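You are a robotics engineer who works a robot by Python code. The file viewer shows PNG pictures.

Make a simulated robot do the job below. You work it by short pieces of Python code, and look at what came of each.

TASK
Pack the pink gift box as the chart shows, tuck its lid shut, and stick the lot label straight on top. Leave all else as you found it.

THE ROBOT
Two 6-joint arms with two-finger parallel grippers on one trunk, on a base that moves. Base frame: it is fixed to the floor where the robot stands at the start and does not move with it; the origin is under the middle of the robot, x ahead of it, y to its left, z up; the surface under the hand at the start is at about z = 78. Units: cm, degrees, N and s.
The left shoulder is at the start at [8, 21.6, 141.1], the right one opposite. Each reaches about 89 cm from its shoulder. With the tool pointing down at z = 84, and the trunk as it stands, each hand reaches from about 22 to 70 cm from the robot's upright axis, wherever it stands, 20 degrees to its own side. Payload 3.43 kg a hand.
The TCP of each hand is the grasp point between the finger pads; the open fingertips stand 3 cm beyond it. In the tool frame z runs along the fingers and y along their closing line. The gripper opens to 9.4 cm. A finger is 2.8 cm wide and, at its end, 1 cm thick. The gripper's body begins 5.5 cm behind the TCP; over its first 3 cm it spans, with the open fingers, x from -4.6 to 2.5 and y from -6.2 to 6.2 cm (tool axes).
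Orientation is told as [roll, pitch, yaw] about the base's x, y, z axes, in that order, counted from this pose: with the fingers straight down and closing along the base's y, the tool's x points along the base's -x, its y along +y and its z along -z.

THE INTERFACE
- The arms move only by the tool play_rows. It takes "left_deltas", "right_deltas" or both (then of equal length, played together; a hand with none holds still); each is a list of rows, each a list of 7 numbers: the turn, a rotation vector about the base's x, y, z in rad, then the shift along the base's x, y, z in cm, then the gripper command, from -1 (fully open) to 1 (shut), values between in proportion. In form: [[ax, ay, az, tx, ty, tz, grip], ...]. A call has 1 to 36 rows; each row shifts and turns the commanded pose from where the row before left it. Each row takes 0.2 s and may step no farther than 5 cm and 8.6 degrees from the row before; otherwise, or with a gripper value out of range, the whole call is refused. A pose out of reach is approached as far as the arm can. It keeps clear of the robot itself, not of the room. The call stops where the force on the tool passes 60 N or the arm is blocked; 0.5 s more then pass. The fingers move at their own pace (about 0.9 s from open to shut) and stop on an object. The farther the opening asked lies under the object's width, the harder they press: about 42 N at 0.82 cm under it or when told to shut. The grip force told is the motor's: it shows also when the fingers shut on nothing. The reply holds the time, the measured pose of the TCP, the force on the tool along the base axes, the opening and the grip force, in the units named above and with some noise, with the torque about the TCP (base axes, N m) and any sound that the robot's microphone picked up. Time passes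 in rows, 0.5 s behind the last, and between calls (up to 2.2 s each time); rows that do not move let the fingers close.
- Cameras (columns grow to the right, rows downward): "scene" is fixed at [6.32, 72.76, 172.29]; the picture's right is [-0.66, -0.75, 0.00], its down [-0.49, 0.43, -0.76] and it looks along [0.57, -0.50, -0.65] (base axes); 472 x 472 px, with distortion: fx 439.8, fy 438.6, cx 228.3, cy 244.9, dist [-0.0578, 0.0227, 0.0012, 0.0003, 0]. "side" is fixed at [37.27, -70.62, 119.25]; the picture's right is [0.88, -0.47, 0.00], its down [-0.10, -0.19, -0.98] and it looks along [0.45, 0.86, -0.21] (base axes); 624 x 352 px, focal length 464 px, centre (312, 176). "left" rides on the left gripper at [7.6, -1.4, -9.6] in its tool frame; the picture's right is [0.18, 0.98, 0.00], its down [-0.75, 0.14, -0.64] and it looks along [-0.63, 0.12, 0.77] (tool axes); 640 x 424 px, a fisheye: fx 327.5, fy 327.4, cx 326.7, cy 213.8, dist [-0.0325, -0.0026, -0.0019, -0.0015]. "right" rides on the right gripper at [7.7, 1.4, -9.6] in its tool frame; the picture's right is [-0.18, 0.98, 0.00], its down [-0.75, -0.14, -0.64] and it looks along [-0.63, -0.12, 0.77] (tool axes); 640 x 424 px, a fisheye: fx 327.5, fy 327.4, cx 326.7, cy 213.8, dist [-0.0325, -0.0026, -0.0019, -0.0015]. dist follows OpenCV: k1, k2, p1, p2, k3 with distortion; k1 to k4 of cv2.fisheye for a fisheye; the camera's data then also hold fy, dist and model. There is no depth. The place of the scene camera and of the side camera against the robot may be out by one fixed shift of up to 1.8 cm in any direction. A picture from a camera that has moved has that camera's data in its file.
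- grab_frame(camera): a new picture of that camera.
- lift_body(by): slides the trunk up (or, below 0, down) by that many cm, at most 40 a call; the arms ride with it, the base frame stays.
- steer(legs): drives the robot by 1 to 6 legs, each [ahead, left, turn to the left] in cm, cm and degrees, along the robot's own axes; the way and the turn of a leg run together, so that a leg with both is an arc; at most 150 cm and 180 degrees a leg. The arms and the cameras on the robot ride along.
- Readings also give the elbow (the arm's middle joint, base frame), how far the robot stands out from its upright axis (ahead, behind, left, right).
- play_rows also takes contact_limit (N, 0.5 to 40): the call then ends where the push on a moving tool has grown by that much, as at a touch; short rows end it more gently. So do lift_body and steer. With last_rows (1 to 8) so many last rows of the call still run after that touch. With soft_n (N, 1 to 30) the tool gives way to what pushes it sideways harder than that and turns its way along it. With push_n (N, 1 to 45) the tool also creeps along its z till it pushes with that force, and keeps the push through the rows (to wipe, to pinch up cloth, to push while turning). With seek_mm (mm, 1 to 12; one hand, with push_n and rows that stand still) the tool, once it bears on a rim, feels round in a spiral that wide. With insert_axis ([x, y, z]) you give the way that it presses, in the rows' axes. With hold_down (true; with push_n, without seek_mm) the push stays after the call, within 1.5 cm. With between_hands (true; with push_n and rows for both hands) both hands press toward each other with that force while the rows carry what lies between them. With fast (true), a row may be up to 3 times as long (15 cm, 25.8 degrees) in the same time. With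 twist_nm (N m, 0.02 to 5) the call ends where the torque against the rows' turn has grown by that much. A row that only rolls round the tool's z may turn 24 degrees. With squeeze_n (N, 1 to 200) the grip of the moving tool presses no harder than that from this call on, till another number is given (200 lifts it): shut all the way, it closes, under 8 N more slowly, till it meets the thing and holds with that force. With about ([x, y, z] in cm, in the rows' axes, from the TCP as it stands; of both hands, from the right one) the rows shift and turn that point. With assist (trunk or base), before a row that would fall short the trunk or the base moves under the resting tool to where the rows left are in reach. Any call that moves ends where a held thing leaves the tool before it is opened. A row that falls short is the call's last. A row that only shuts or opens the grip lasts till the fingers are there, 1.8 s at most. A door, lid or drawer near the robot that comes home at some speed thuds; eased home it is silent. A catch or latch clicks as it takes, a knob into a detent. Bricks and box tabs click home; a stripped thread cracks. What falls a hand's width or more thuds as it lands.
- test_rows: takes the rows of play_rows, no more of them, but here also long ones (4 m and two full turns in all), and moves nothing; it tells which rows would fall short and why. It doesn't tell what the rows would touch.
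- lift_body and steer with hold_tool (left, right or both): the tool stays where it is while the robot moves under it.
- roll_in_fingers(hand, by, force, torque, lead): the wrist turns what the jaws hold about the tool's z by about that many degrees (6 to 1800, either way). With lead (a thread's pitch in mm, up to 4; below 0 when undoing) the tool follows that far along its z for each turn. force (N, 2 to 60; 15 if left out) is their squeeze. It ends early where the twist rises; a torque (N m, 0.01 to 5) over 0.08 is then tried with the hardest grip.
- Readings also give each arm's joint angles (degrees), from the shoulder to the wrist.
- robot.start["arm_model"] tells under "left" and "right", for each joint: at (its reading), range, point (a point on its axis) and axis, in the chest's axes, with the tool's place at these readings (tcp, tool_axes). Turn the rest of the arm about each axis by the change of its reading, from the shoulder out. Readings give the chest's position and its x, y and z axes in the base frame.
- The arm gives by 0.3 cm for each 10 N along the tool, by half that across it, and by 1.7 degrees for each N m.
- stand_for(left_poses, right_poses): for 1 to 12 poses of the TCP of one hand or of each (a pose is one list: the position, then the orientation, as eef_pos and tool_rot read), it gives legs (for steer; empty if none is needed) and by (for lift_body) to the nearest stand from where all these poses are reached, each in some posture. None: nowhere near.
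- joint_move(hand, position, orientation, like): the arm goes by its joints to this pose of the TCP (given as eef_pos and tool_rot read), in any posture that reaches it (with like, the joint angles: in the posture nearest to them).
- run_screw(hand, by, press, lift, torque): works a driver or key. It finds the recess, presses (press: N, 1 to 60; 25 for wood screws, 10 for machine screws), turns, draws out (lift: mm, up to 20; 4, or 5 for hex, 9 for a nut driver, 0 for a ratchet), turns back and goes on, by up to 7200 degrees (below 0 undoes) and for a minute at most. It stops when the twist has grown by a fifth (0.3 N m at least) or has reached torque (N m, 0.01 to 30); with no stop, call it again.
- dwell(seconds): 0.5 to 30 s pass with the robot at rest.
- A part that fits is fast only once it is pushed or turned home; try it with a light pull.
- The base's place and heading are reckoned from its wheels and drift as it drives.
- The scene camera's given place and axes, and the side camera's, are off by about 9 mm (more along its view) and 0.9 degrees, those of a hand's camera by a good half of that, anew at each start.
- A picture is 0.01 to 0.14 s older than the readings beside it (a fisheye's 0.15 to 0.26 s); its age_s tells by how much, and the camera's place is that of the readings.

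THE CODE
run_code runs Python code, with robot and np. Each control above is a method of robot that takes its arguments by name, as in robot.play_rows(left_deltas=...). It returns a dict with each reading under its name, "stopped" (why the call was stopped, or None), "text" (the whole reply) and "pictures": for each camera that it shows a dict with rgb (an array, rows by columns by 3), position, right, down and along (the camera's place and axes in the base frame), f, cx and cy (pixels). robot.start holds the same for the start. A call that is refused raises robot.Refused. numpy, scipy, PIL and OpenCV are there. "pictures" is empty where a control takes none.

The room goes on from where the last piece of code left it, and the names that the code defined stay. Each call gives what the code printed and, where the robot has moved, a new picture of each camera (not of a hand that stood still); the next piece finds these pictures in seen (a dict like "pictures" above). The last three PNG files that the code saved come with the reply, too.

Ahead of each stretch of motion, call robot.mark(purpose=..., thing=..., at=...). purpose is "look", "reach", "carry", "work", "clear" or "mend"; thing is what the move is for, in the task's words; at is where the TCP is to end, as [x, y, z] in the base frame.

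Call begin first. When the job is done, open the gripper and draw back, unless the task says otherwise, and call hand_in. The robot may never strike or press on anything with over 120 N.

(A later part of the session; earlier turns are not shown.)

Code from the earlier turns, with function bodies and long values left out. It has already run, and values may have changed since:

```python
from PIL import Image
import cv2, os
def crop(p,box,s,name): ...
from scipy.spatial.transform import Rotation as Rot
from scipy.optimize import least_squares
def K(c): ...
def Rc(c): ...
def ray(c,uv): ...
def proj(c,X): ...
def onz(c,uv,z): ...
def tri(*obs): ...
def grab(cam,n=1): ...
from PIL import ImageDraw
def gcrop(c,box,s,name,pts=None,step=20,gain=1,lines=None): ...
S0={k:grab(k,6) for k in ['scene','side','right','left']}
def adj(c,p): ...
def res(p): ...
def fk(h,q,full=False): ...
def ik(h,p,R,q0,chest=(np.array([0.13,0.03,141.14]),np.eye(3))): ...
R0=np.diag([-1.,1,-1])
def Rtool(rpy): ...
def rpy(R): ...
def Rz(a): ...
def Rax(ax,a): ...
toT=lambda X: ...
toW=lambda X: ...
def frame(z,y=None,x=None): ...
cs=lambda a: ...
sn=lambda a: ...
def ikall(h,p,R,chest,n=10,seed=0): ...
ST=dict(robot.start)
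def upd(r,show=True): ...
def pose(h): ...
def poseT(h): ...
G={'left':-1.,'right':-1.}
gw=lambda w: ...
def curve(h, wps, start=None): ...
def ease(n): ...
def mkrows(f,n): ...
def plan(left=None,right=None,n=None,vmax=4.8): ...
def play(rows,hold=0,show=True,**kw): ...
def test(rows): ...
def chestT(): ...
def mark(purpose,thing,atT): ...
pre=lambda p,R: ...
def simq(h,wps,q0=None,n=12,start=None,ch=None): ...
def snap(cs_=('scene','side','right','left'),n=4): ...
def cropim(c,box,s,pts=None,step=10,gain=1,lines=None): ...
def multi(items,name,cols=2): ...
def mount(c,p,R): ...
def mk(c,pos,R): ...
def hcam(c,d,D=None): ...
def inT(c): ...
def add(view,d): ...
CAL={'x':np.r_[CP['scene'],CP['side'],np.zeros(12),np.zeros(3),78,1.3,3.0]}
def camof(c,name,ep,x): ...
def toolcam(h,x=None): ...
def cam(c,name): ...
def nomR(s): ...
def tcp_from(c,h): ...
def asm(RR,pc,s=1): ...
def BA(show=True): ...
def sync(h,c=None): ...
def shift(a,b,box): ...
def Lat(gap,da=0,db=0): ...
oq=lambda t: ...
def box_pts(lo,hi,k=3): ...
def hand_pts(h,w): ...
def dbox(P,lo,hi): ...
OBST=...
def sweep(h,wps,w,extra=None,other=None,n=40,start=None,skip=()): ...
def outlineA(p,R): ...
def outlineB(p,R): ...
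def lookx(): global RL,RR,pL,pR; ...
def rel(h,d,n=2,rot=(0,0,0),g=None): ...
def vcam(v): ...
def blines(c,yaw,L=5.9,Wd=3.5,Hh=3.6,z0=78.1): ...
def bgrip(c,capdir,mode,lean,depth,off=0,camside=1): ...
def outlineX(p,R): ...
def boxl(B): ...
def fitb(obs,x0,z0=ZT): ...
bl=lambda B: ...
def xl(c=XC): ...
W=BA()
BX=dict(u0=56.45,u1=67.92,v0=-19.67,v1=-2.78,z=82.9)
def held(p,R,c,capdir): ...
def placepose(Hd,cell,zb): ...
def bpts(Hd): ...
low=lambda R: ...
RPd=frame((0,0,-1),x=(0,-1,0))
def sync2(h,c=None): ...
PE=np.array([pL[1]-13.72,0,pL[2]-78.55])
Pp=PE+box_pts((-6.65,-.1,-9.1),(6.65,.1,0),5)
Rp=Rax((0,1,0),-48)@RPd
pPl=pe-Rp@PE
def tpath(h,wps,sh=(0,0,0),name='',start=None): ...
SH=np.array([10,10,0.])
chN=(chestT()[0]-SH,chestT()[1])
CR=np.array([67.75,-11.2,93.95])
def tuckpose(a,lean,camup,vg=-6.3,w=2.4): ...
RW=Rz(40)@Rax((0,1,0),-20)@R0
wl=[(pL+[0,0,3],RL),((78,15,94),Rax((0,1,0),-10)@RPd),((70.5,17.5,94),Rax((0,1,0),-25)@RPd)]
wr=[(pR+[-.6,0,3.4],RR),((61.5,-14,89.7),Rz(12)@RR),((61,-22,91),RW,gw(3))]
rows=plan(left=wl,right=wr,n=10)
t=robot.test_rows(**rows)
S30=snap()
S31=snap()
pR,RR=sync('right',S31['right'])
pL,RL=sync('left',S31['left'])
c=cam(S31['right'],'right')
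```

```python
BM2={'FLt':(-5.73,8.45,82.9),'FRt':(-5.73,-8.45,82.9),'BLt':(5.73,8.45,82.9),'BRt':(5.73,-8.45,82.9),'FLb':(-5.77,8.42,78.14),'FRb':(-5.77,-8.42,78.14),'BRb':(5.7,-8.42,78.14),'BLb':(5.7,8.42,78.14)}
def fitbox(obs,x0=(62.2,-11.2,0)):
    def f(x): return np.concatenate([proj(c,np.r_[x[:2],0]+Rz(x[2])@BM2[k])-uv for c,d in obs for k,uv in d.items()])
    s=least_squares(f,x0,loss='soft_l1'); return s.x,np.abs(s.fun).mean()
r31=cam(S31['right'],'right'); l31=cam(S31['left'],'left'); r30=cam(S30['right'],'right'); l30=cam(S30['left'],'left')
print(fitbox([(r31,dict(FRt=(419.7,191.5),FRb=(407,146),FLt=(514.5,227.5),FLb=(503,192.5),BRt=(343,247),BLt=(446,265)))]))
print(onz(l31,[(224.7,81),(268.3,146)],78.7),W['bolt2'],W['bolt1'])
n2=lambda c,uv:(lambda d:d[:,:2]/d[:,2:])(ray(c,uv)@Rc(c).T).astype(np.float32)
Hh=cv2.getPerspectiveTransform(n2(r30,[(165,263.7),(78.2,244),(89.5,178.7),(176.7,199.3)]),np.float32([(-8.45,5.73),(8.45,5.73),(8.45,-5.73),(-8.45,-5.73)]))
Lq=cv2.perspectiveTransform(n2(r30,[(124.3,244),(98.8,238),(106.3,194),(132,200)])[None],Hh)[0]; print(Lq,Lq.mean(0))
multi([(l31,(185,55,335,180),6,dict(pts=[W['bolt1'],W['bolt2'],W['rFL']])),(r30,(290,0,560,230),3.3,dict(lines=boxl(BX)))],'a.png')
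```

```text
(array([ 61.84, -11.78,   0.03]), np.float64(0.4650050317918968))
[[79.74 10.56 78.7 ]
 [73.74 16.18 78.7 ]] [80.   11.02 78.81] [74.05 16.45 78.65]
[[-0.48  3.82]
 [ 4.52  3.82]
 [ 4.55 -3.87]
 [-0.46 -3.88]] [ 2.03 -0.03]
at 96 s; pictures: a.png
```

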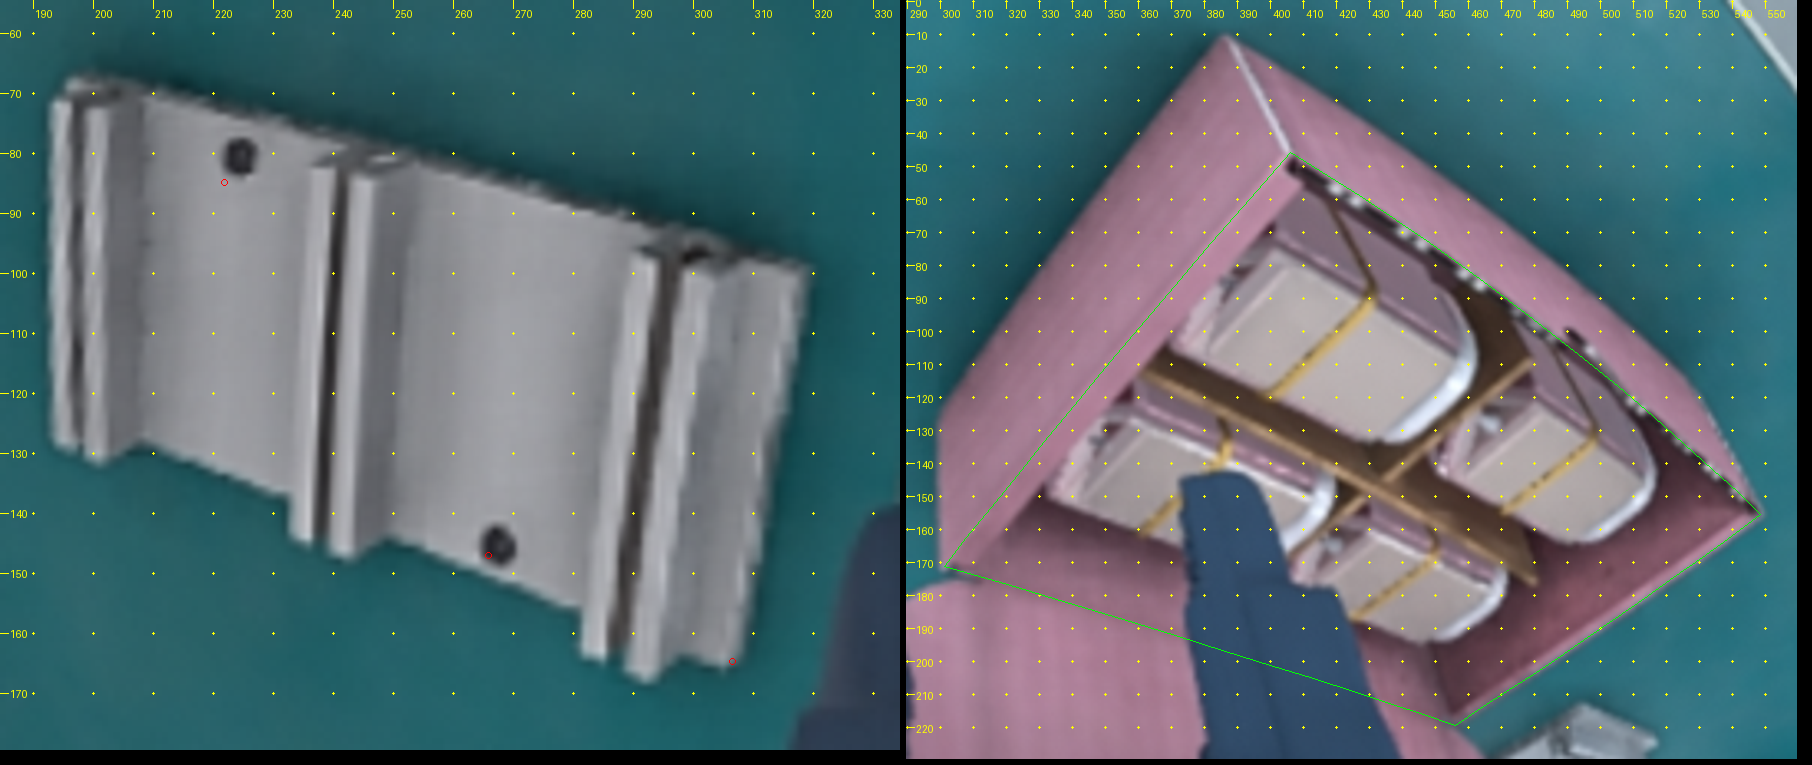

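```python
DR=np.array([-.3,-.46,0])
OBST={k:(np.array(a)+DR,np.array(b)+DR) for k,(a,b) in OBST.items()}
BX=dict(u0=56.15,u1=67.62,v0=-20.13,v1=-3.24,z=82.9)
def cam(c,name):
    o=inT(camof(c,name,1,CAL['x']))
    if name in('scene','side'): o['position']=o['position']+DR
    return o
pL,RL=sync2('left',S31['left']); pR,RR=sync2('right',S31['right'])
pe=np.array([66.65,-11.66,81.75]); pPl=pe-Rp@PE
wl=[((58.3,2,93.3),Rax((0,1,0),-33)@RPd),((57.5,-6,92.3),Rax((0,1,0),-45)@RPd),(pPl+[-.6,0,2.6],Rp)]
RW=frame((0.1,sn(25),-cs(25)),x=(0,-1,0))
wr=[((64,-33,90),RW,gw(3))]
sweep('left',wl,.2,Pp,other=np.array([64,-33,90])+hand_pts('right',3)@RW.T); sweep('right',wr,3)
rows=plan(left=wl,right=wr,n=11); t=robot.test_rows(**rows); print(t['text'])
def padl(p,R): return [[p+R@(PE+np.array(x)) for x in[(-6.65,0,0),(6.65,0,0),(6.65,0,-9.1),(-6.65,0,-9.1),(-6.65,0,0)]]]
if 'short' not in t['text']:
    mark('carry','pad',pPl)
    r=play(rows,hold=1)
    S32=snap(); pR,RR=sync2('right',S32['right']); pL,RL=sync2('left',S32['left']); print(pL-pPl)
    gcrop(cam(S32['right'],'right'),(220,80,520,330),4,'a.png',lines=boxl(BX)+padl(pL,RL),step=10)
    gcrop(cam(S32['left'],'left'),(180,0,520,260),3.6,'b.png',lines=boxl(BX)+padl(pL,RL),step=10)
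    gcrop(cam(S32['side'],'side'),(180,190,330,352),7,'c.png',lines=boxl(BX)+padl(pL,RL),step=10)
```

```text
left {'lid': (1.2, 1.0), 'tuck': (7.1, 1.0), 'box': (1.4, 1.0), 'disp': (21.9, 0.0), 'rack': (6.2, 0.0), 'table': (6.2, 1.0), 'chart': (14.1, 1.0), 'other': (12.2, 1.0)}
right {'lid': (7.3, 1.0), 'tuck': (12.6, 1.0), 'box': (10.6, 0.45), 'disp': (64.9, 0.03), 'rack': (40.9, 1.0), 'table': (8.4, 1.0), 'chart': (12.1, 1.0)}
every row is in reach
t 98.3 stopped: None
  left T [ 58.61 -11.23  91.11] rpyT [-47.7   0.1  89.9] w 0.16 gf 22.1 F_T [-0.63 -0.08 -0.6 ] q [-48  -2   0  99 -37 -66 144]
  right T [ 64.2  -32.72  90.12] rpyT [ -6.8 -24.5  92.8] w 2.95 gf 0.0 F_T [0.57 0.29 0.3 ] q [  17   13    0   88   26 -101 -103]
  TEXT: left joints allow a turn about the tool's z of: [310.0, -20.0] | right joints allow a turn about the tool's z of: [270.0, -60.0]
[-0.5   0.19  2.59]
at 98 s; pictures: scene, right, left, side, a.png, b.png, c.png
```

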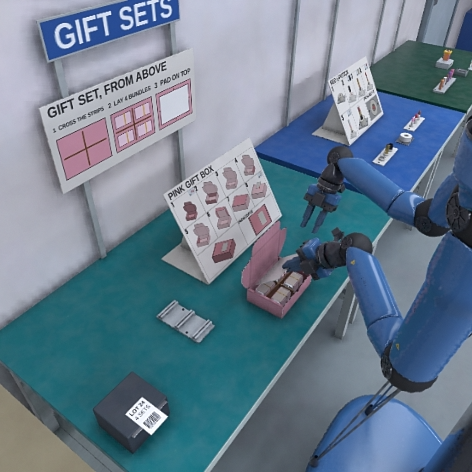

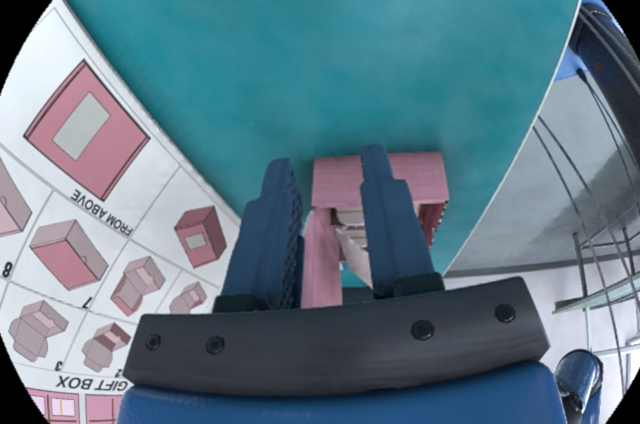

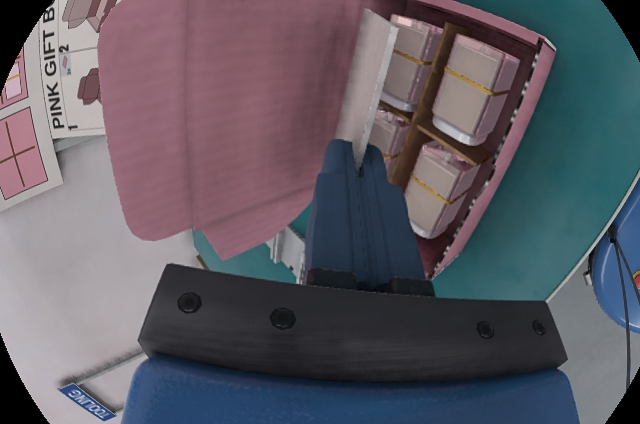

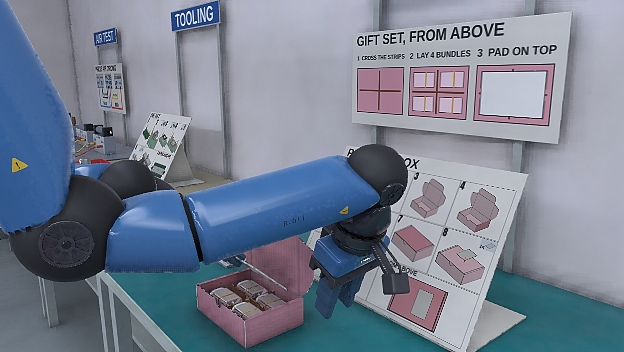

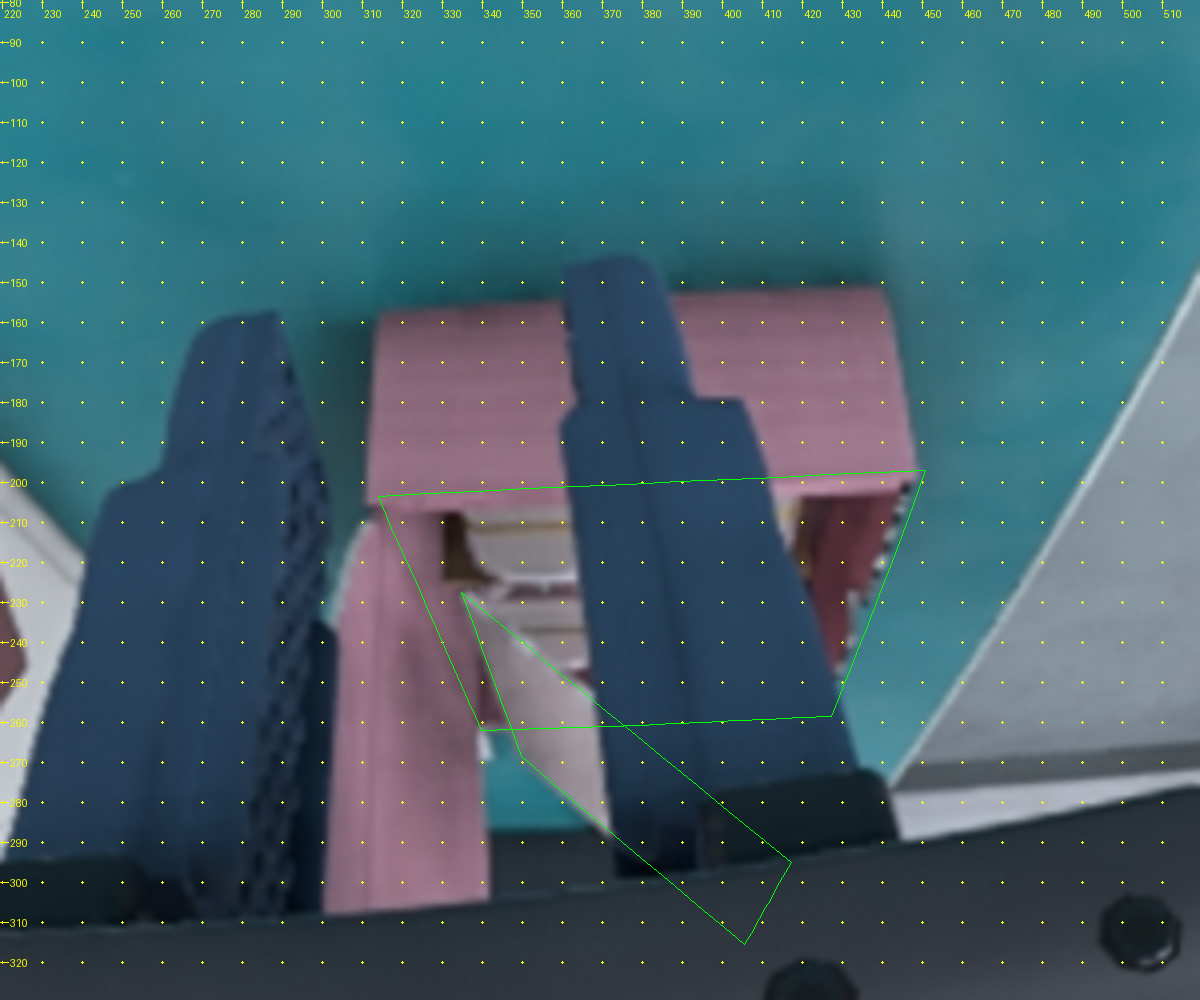

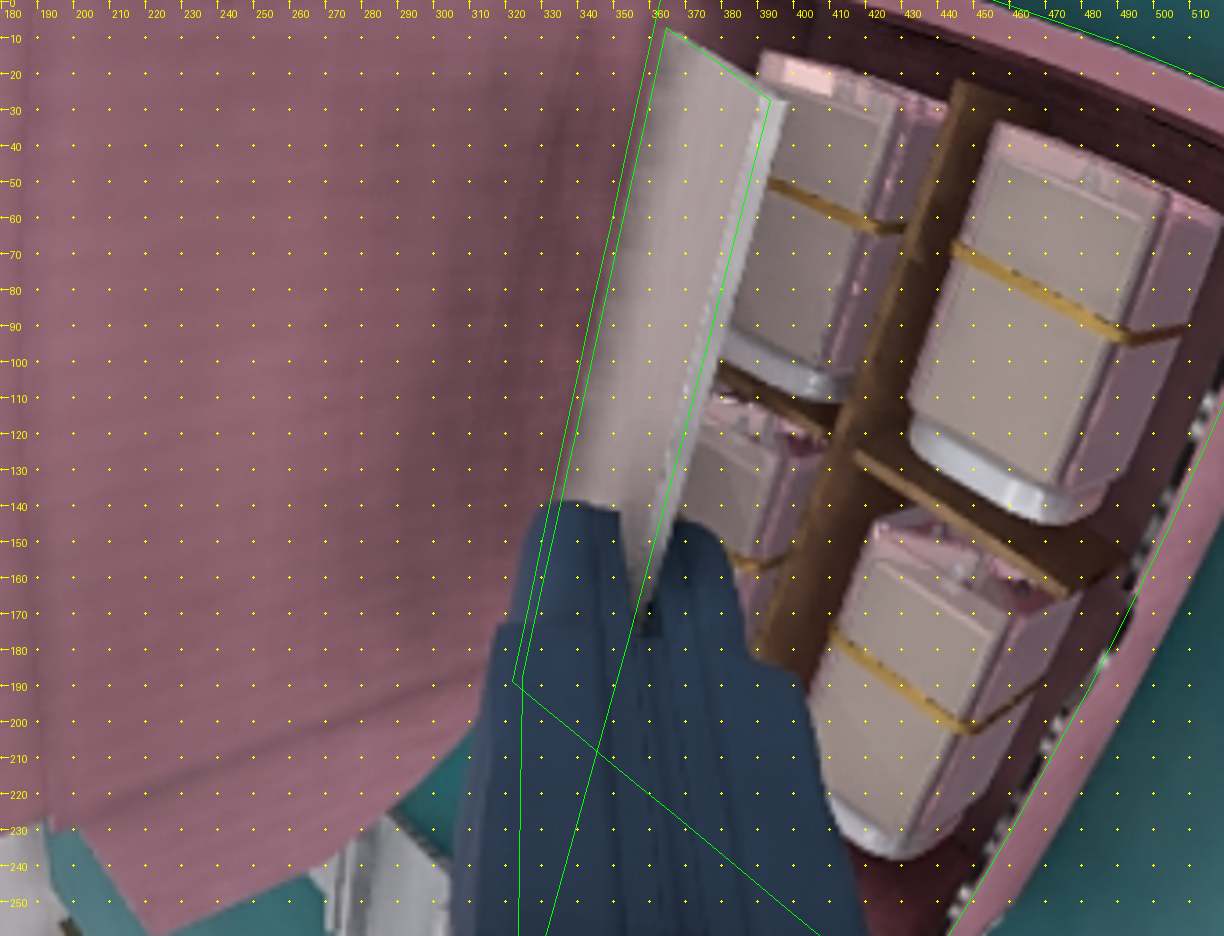

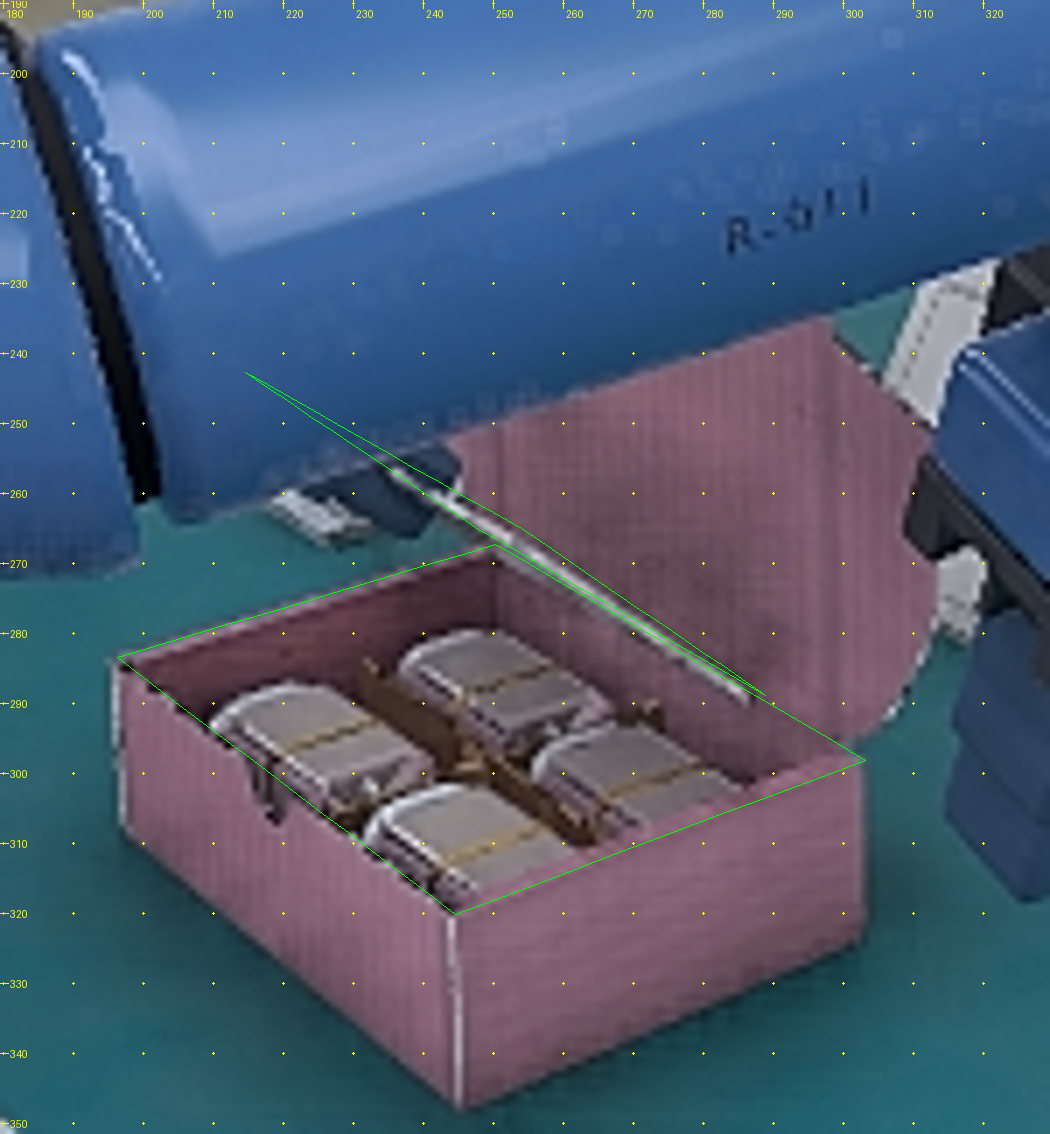

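```python
mark('carry','pad',pPl)
r=play(plan(left=[(pPl+[.1,0,-.15],Rp)],n=5),contact_limit=2)
S33=snap(); pL,RL=sync2('left',S33['left']); print(pL+RL@PE)
multi([(cam(S33['right'],'right'),(280,140,460,310),4,dict(lines=padl(pL,RL))),(cam(S33['side'],'side'),(190,240,320,352),6)],'a.png')
```

```text
t 100.3 stopped: stopped in row 5 (left hand): the force on the tool changed by as much as was asked; the commanded pose now lies on the row's line, as far along as the tool got
  left T [ 59.23 -11.51  88.38] rpyT [-48.2  -0.3  89.9] w 0.16 gf 22.2 F_T [0.24 0.16 1.4 ] q [-48  -1   0  93 -39 -62 148]
  right T [ 64.2  -32.73  90.11] rpyT [ -6.6 -24.6  92.7] w 2.95 gf 0.0 F_T [-0.35 -0.23  0.6 ] q [  17   13    0   88   26 -101 -103]
  TEXT: left joints allow a turn about the tool's z of: [320.0, -20.0] | stopped in row 5 (left hand): the force on the tool changed by as much as was asked; the commanded pose now lies on the row's line, as far along as the tool got
[ 66.83 -11.66  81.69]
at 100 s; pictures: scene, left, side, a.png
```

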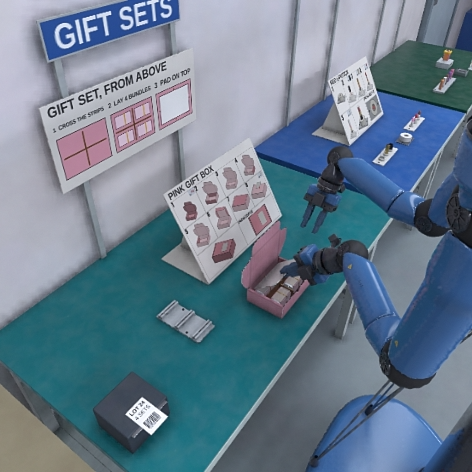

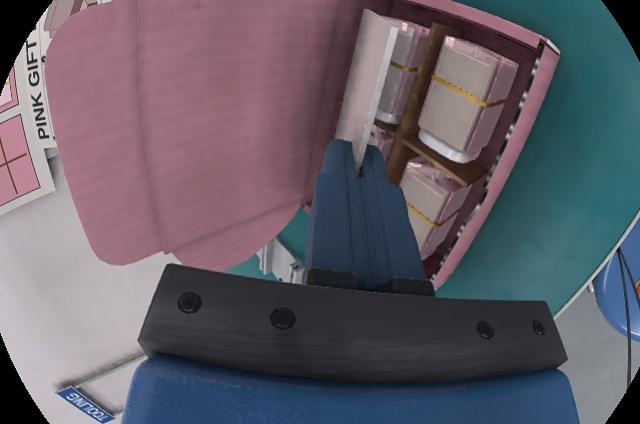

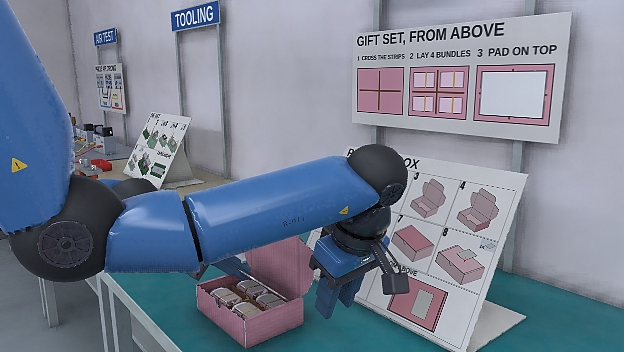

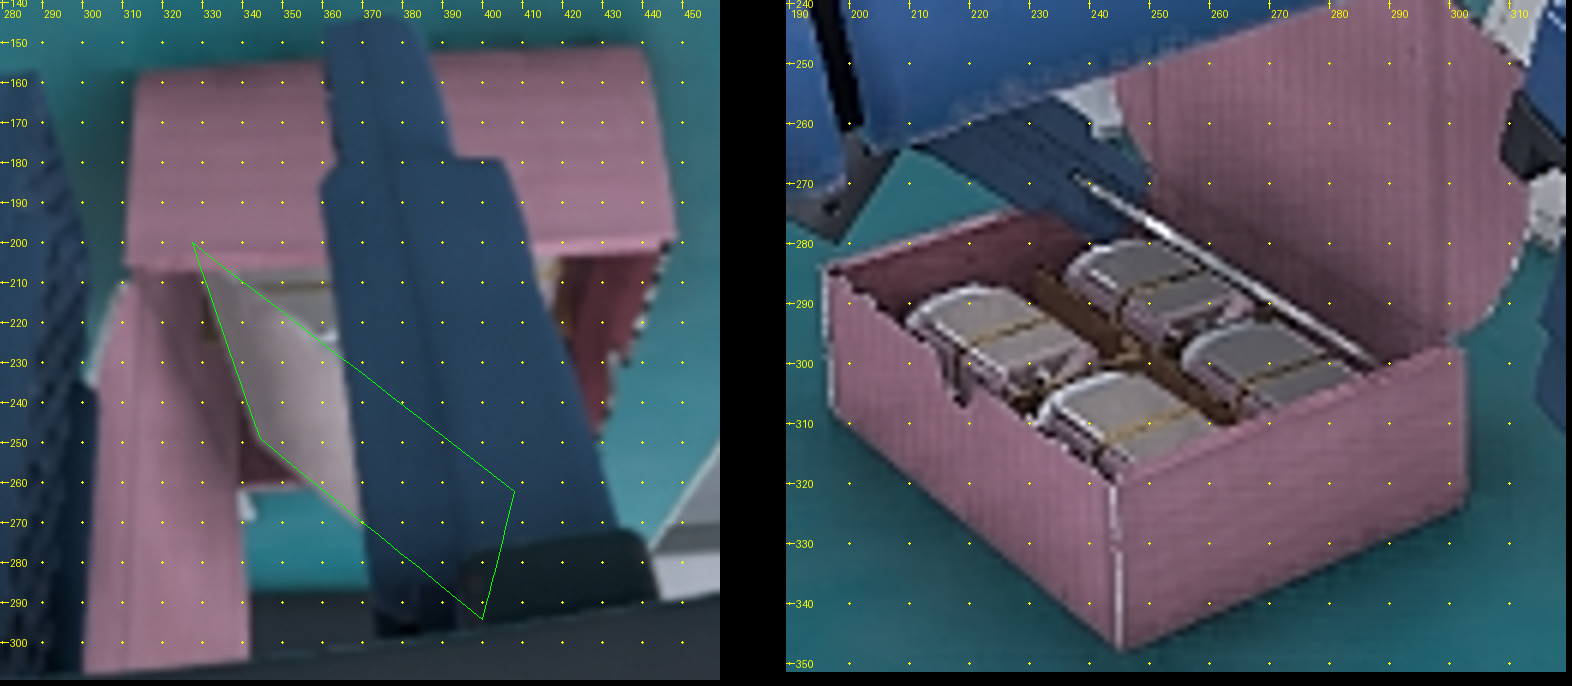

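```python
mark('clear','pad',pL-4*RL[:,2])
rows={'left_deltas':[[0,0,0,0,0,0,gw(w)] for w in(1.5,3,4.5,6,6.5)]+rel('left',-4*RL[:,2],4,g=gw(6.5))['left_deltas']}
r=play(rows,hold=1)
S34=snap(); pL,RL=sync2('left',S34['left'])
PADL=[[(57.6,-18.3,81.9),(66.7,-18.3,81.9),(66.7,-5,81.9),(57.6,-5,81.9),(57.6,-18.3,81.9)]]
gcrop(cam(S34['left'],'left'),(280,0,580,300),3.8,'a.png',lines=boxl(BX)+PADL,step=10)
gcrop(cam(S34['side'],'side'),(185,240,320,352),7,'b.png',step=10)
```

```text
t 103.6 stopped: None
  left T [ 56.11 -11.26  91.15] rpyT [-48.2  -0.4  89.9] w 6.44 gf 0.0 F_T [-1.02 -0.51 -0.8 ] q [-52  -4   0 101 -39 -68 147]
  right T [ 64.18 -32.73  90.12] rpyT [ -6.6 -24.6  92.7] w 2.95 gf 0.1 F_T [ 0.06 -1.24  0.  ] q [  17   13    0   88   26 -101 -103]
  TEXT: left joints allow a turn about the tool's z of: [320.0, -20.0]
at 104 s; pictures: scene, left, side, a.png, b.png
```

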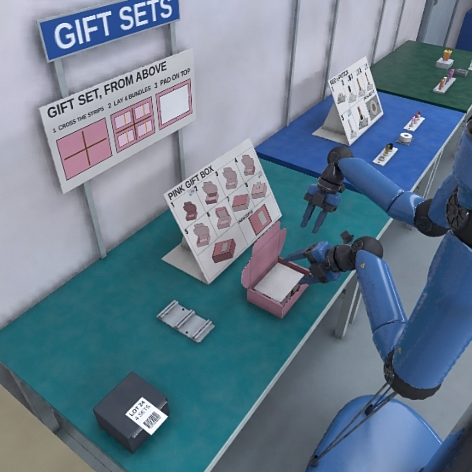

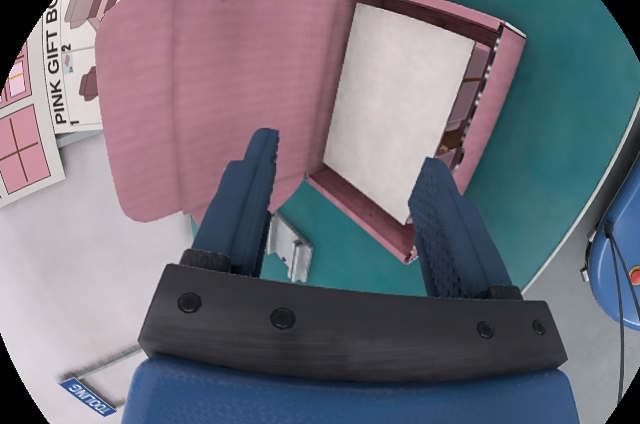

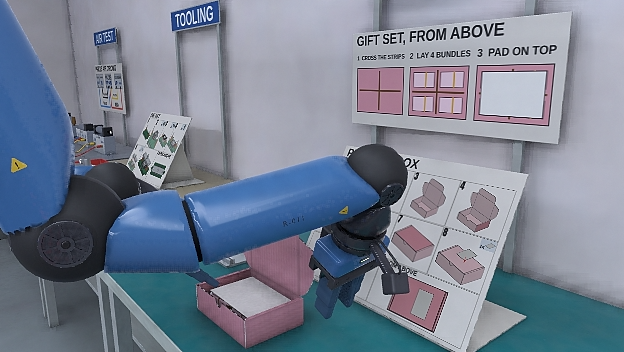

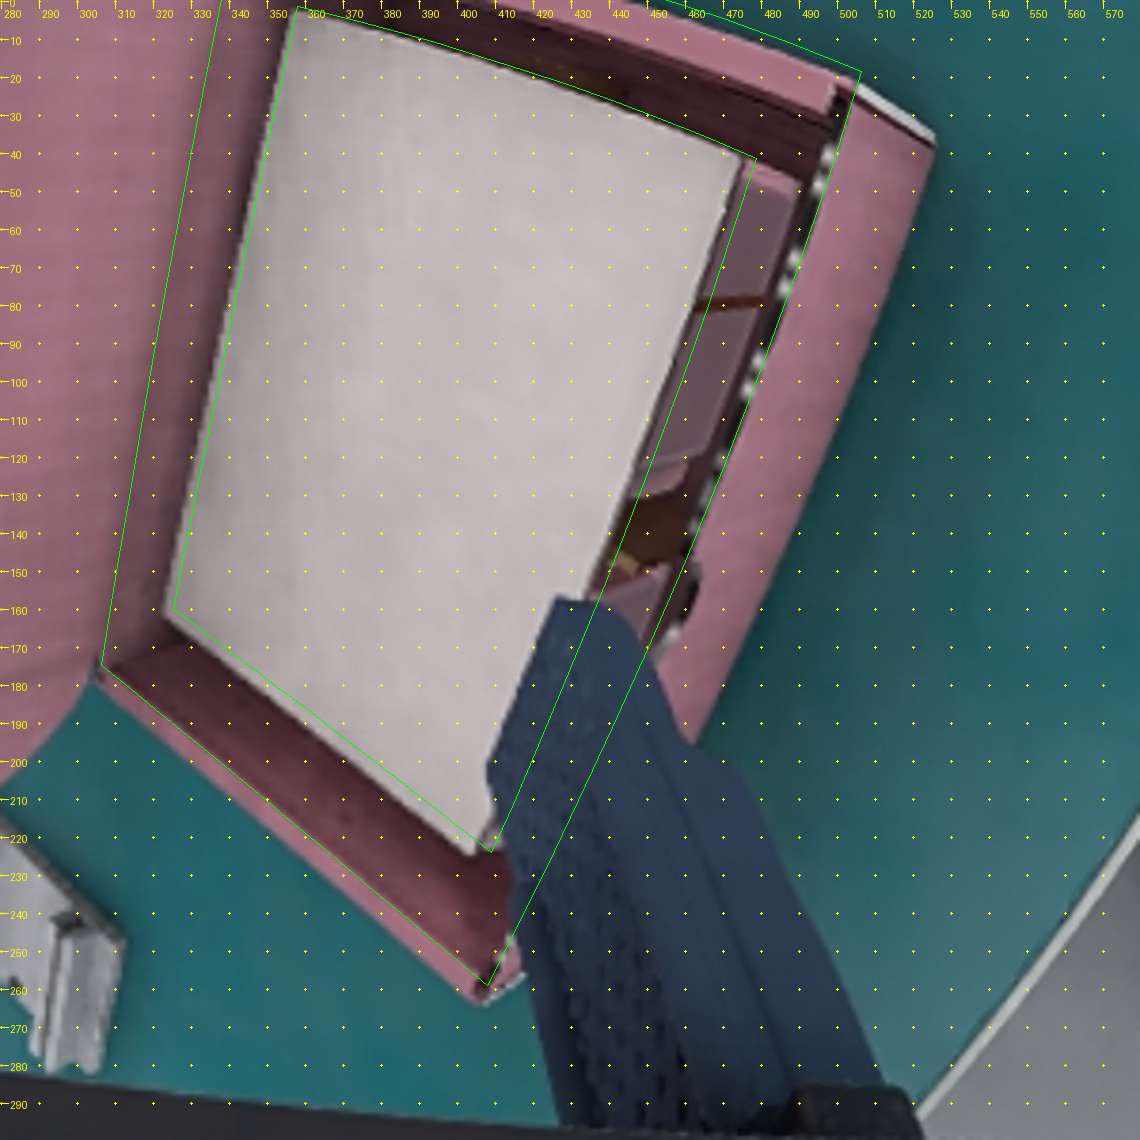

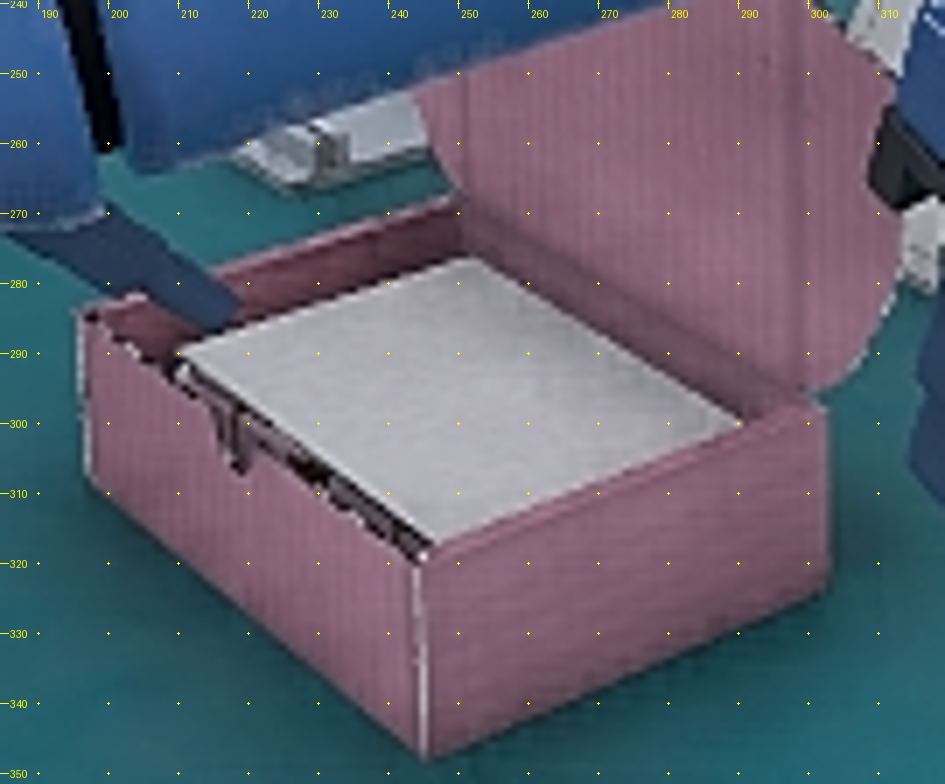

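```python
l34,l33,l32,r32=cam(S34['left'],'left'),cam(S33['left'],'left'),cam(S32['left'],'left'),cam(S32['right'],'right')
o34=(l34,dict(FRt=(504,21),FRb=(526,35.5),FLt=(406.5,264),BLt=(303,179)))
o32=(r32,dict(BRt=(311,205.5),FRt=(448.5,198.5),BRb=(314,157.5),FRb=(440.5,150.7)))
print(fitbox([o34]),fitbox([o32]),fitbox([o34,o32]))
def onplane(c,uv,n,p0):
    d=np.atleast_2d(ray(c,uv)); t=((np.array(p0)-c['position'])@n)/(d@np.array(n,float)); return c['position']+d*t[:,None]
def rect(c,P0,e1,e2,r1,r2,s,name,gain=1.,off=0):
    a=np.arange(r1[0],r1[1],1/s); b=np.arange(r2[1],r2[0],-1/s); A,B_=np.meshgrid(a,b)
    X=np.array(P0)+A[...,None]*np.array(e1)+B_[...,None]*np.array(e2); uv=proj(c,X.reshape(-1,3)).reshape(*A.shape,2).astype(np.float32)
    im=cv2.remap(c['rgb'],uv[...,0],uv[...,1],cv2.INTER_CUBIC); im=Image.fromarray(np.clip((im.astype(float)-off)*gain,0,255).astype(np.uint8)); d=ImageDraw.Draw(im)
    for x in range(int(np.ceil(r1[0])),int(r1[1])+1):
        d.text(((x-r1[0])*s+2,2),str(x),fill=(255,255,0))
        for y in range(int(np.ceil(r2[0])),int(r2[1])+1):
            px,py=(x-r1[0])*s,(r2[1]-y)*s; d.ellipse([px-1,py-1,px+1,py+1],fill=(255,255,0))
    for y in range(int(np.ceil(r2[0])),int(r2[1])+1): d.text((2,(r2[1]-y)*s-5),str(y),fill=(255,255,0))
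    if name: im.save(name)
    return im
rect(l33,(67.5,0,0),(0,-1,0),(0,0,1),(-2,25),(81,100),45,'a.png',2,60)
rect(l34,(67.5,0,0),(0,-1,0),(0,0,1),(-2,25),(81,100),45,'b.png',2,60)
rect(cam(S0['side'],'side'),(67.5,0,0),(0,-1,0),(0,0,1),(-2,25),(81,100),45,'c.png',2,60)
```

```text
(array([ 61.87, -11.37,   0.5 ]), np.float64(1.0484802808695441)) (array([ 62.11, -11.61,   0.15]), np.float64(0.5995739369048891)) (array([ 61.93, -11.39,   0.55]), np.float64(1.2431691377173752))
at 104 s; pictures: a.png, b.png, c.png
```

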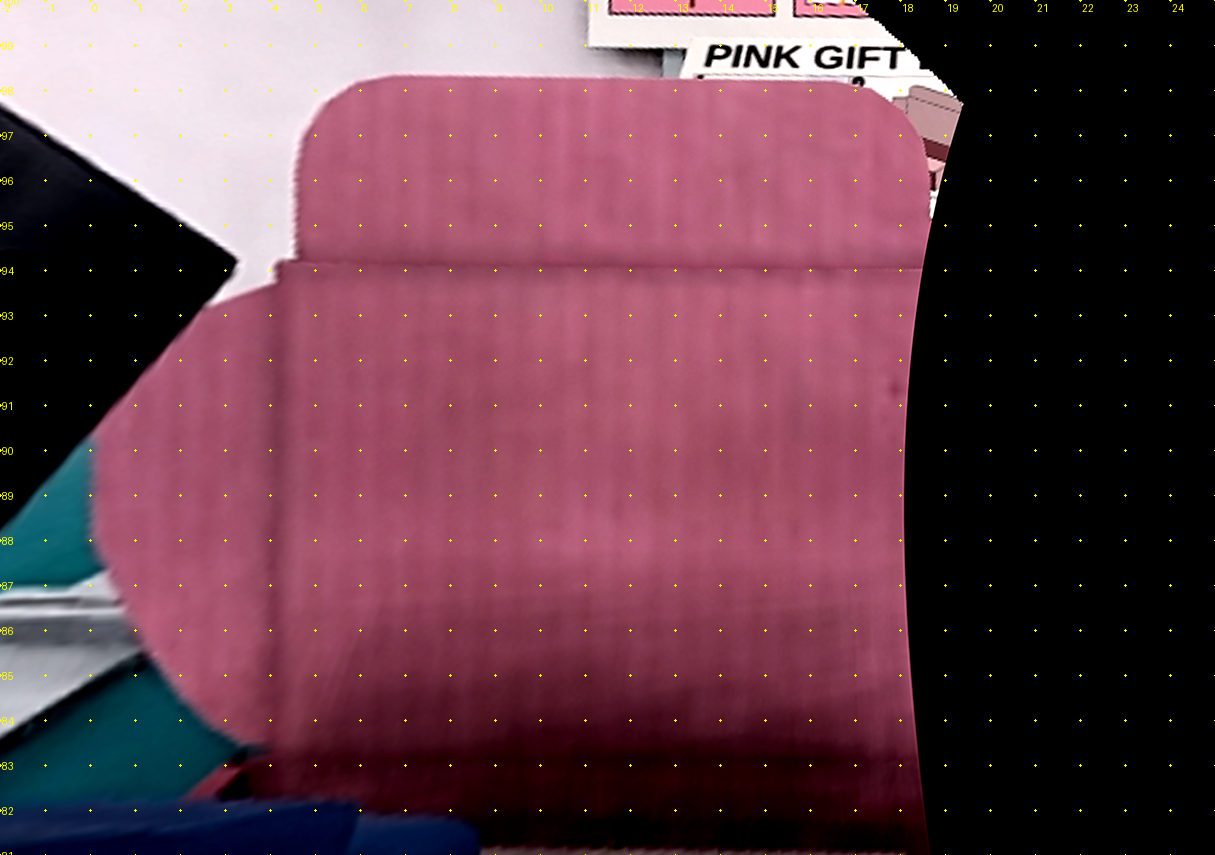

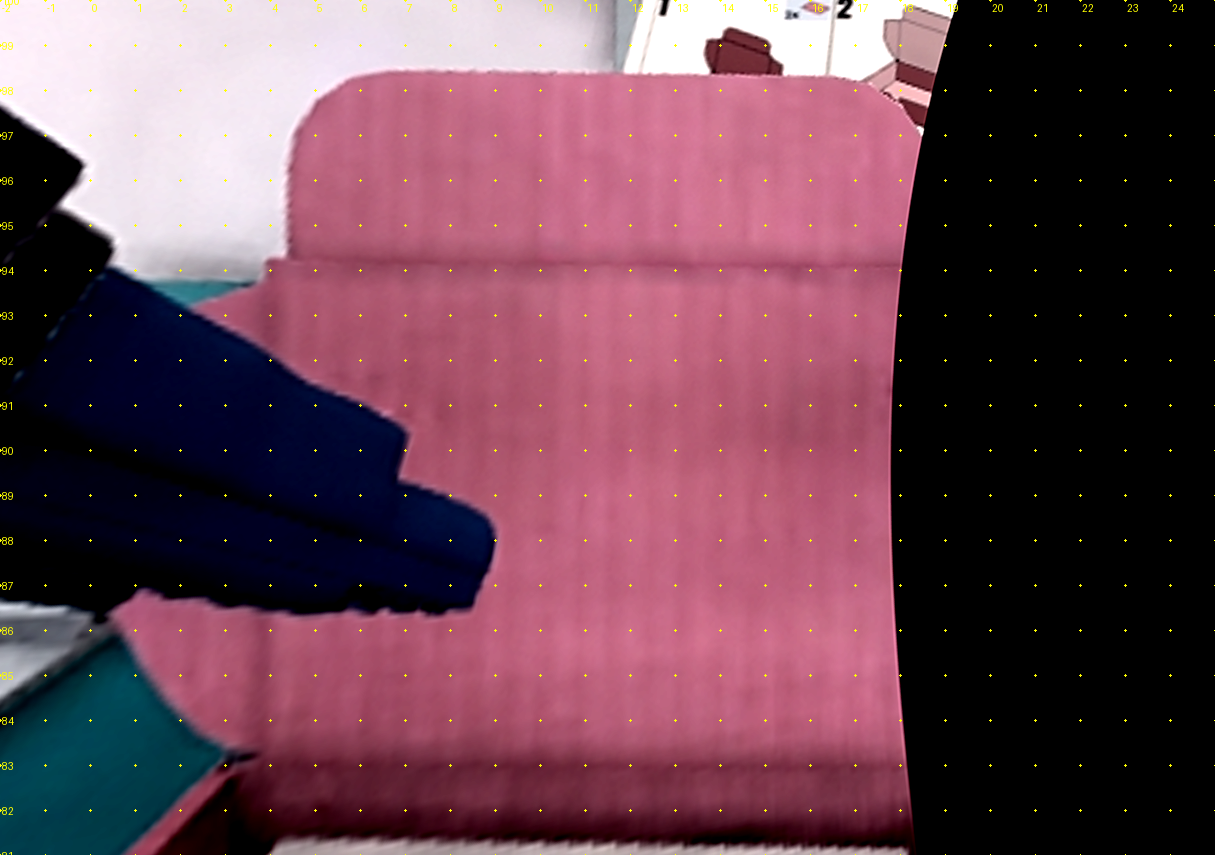

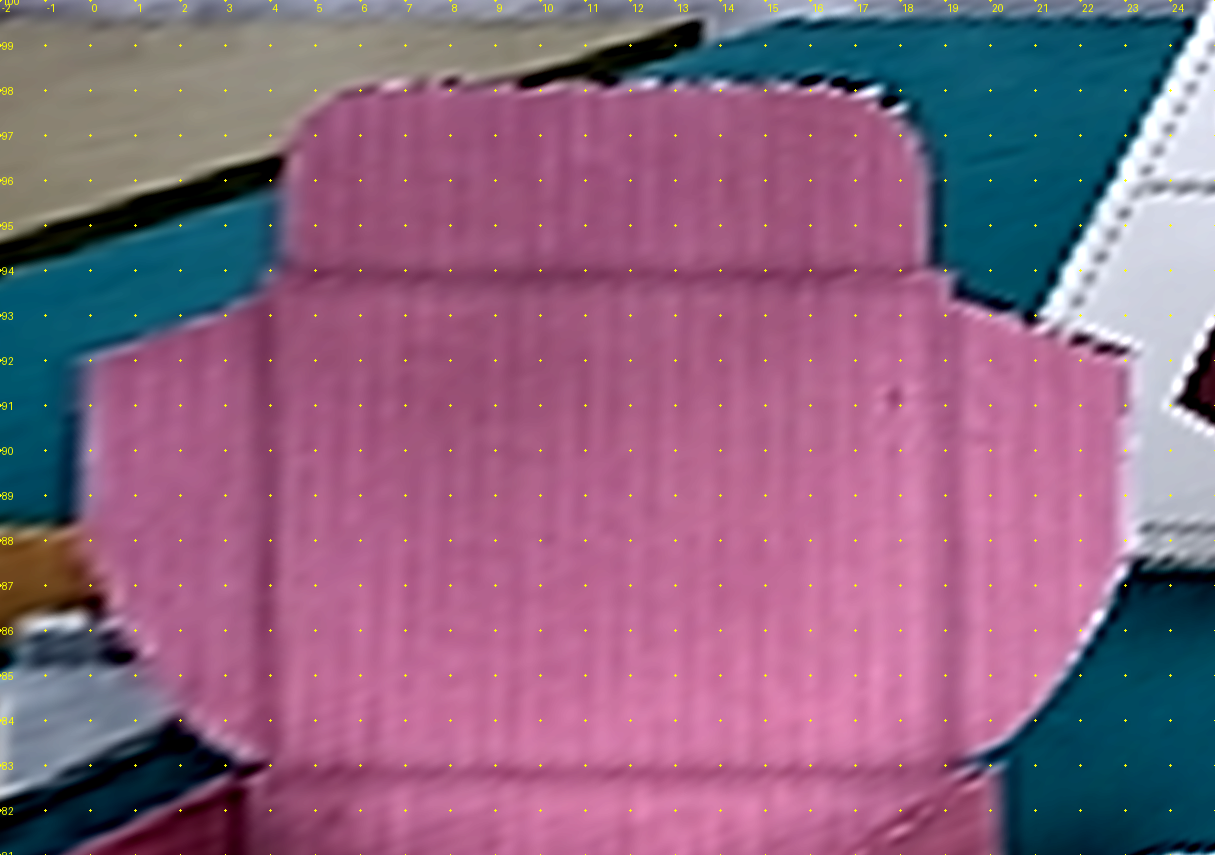

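```python
BX=dict(u0=56.25,u1=67.72,v0=-19.95,v1=-3.05,z=82.9)
HG=np.array([67.6,-11.5,82.9]); CR=HG+[0,0,11.05]
OBST.update(lid=((67.45,-23.1,83),(67.75,.1,92.6)),lid2=((67.45,-20,92.6),(67.75,-3,94)),tuck=((67.45,-18.6,93.9),(67.75,-4.4,98.2)),box=((56.25,-19.95,78),(67.75,-3.05,82.9)))
def tuckpose(a,lean=25,vg=-6.6,w=2.5):
    z=np.array([0,-cs(lean),-sn(lean)]); R=frame(z,x=(0,0,1)); tip=np.array([CR[0],vg,CR[2]+w]); Q=Rax((0,1,0),-a)
    return CR+Q@(tip-2.9*z-CR),Q@R
pT0,RT0=tuckpose(0); print(pT0)
pre=pT0-4.5*RT0[:,2]
wl=[((55.5,-4,94.5),Rot.from_matrix([RL,RL,RT0]).mean().as_matrix(),gw(5)),((61,3,98.5),Rot.from_matrix([RL,RT0,RT0,RT0]).mean().as_matrix()),(pre,RT0,gw(3))]
sweep('left',wl,5)
sweep('left',[tuckpose(a) for a in range(10,131,10)],.2,start=(pT0,RT0),skip=('tuck',))
rows=plan(left=wl); t=robot.test_rows(**rows); print(t['text'],len(rows['left_deltas']))
tpath('left',wl[:2]+[(pT0,RT0)]+[tuckpose(a) for a in range(26,131,26)],name='fold')
```

```text
[67.6  -3.97 97.68]
left {'lid': (4.1, 0.9), 'tuck': (2.6, 0.95), 'box': (3.7, 0.0), 'disp': (24.2, 1.0), 'rack': (18.1, 1.0), 'table': (8.5, 0.0), 'chart': (11.5, 1.0), 'lid2': (3.7, 0.98)}
left {'lid': (0.1, 1.0), 'box': (2.9, 1.0), 'disp': (16.3, 0.9), 'rack': (7.0, 1.0), 'table': (2.1, 1.0), 'chart': (11.1, 0.0), 'lid2': (0.3, 1.0)}
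every row is in reach 13
fold 8 -> every row is in reach
at 104 s; pictures: scene, side
```

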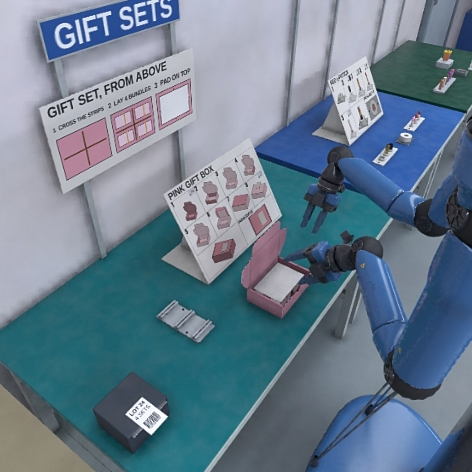

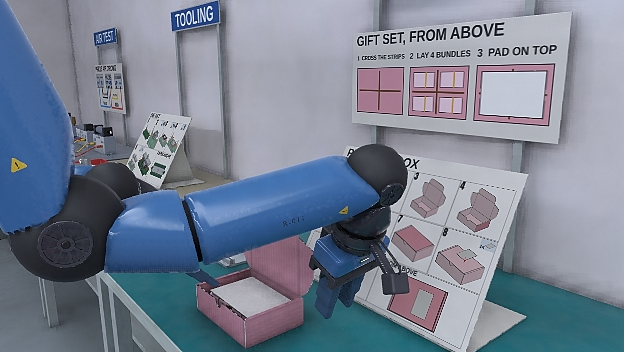

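```python
mark('reach','tuck flap of the lid',pT0)
r=play(rows,hold=1)
S35=snap(); pL,RL=sync2('left',S35['left']); print(pL-pre)
def lidl(phi=0,a=0,wl_=0,wr_=0,hg=None,yaw=0):
    hg=HG if hg is None else hg; Y=Rz(yaw); Q=Y@Rax((0,1,0),-phi); P=lambda x:hg+Q@np.array(x,float)
    o=[[P((0,7.5,0)),P((0,7.5,11.05)),P((0,-7.5,11.05)),P((0,-7.5,0)),P((0,7.5,0))]]
    T=lambda v,w:P((-w*sn(a),v,11.05+w*cs(a)))
    o.append([T(7.08,0),T(7.08,2.4),T(6.5,3.7),T(5.2,4.2),T(-5.2,4.2),T(-6.5,3.7),T(-7.08,2.4),T(-7.08,0)])
    for s,b in((1,wl_),(-1,wr_)):
        o.append([P((-w*sn(b),s*(7.5+w*cs(b)),h)) for w,h in[(0,0),(.4,.1),(1.5,.8),(2.5,1.8),(3.3,3.2),(4.05,4.8),(4.05,9.2),(0,10.65)]])
    return o
gcrop(cam(S35['left'],'left'),(220,0,520,280),4,'a.png',lines=boxl(BX)+lidl(),step=10)
```

```text
t 107.7 stopped: None
  left T [ 67.48   0.03 100.02] rpyT [ 0.8 65.1 91.1] w 3.06 gf 0.0 F_T [ 0.47 -0.2  -0.2 ] q [  5  18   0  80  66 -98  96]
  right T [ 64.21 -32.73  90.11] rpyT [ -6.6 -24.6  92.7] w 2.95 gf 0.0 F_T [-0.88 -0.33  0.3 ] q [  17   13    0   88   26 -101 -103]
  TEXT: left joints allow a turn about the tool's z of: [260.0, -70.0]
[-0.1  -0.1   0.45]
at 108 s; pictures: scene, left, side, a.png
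```

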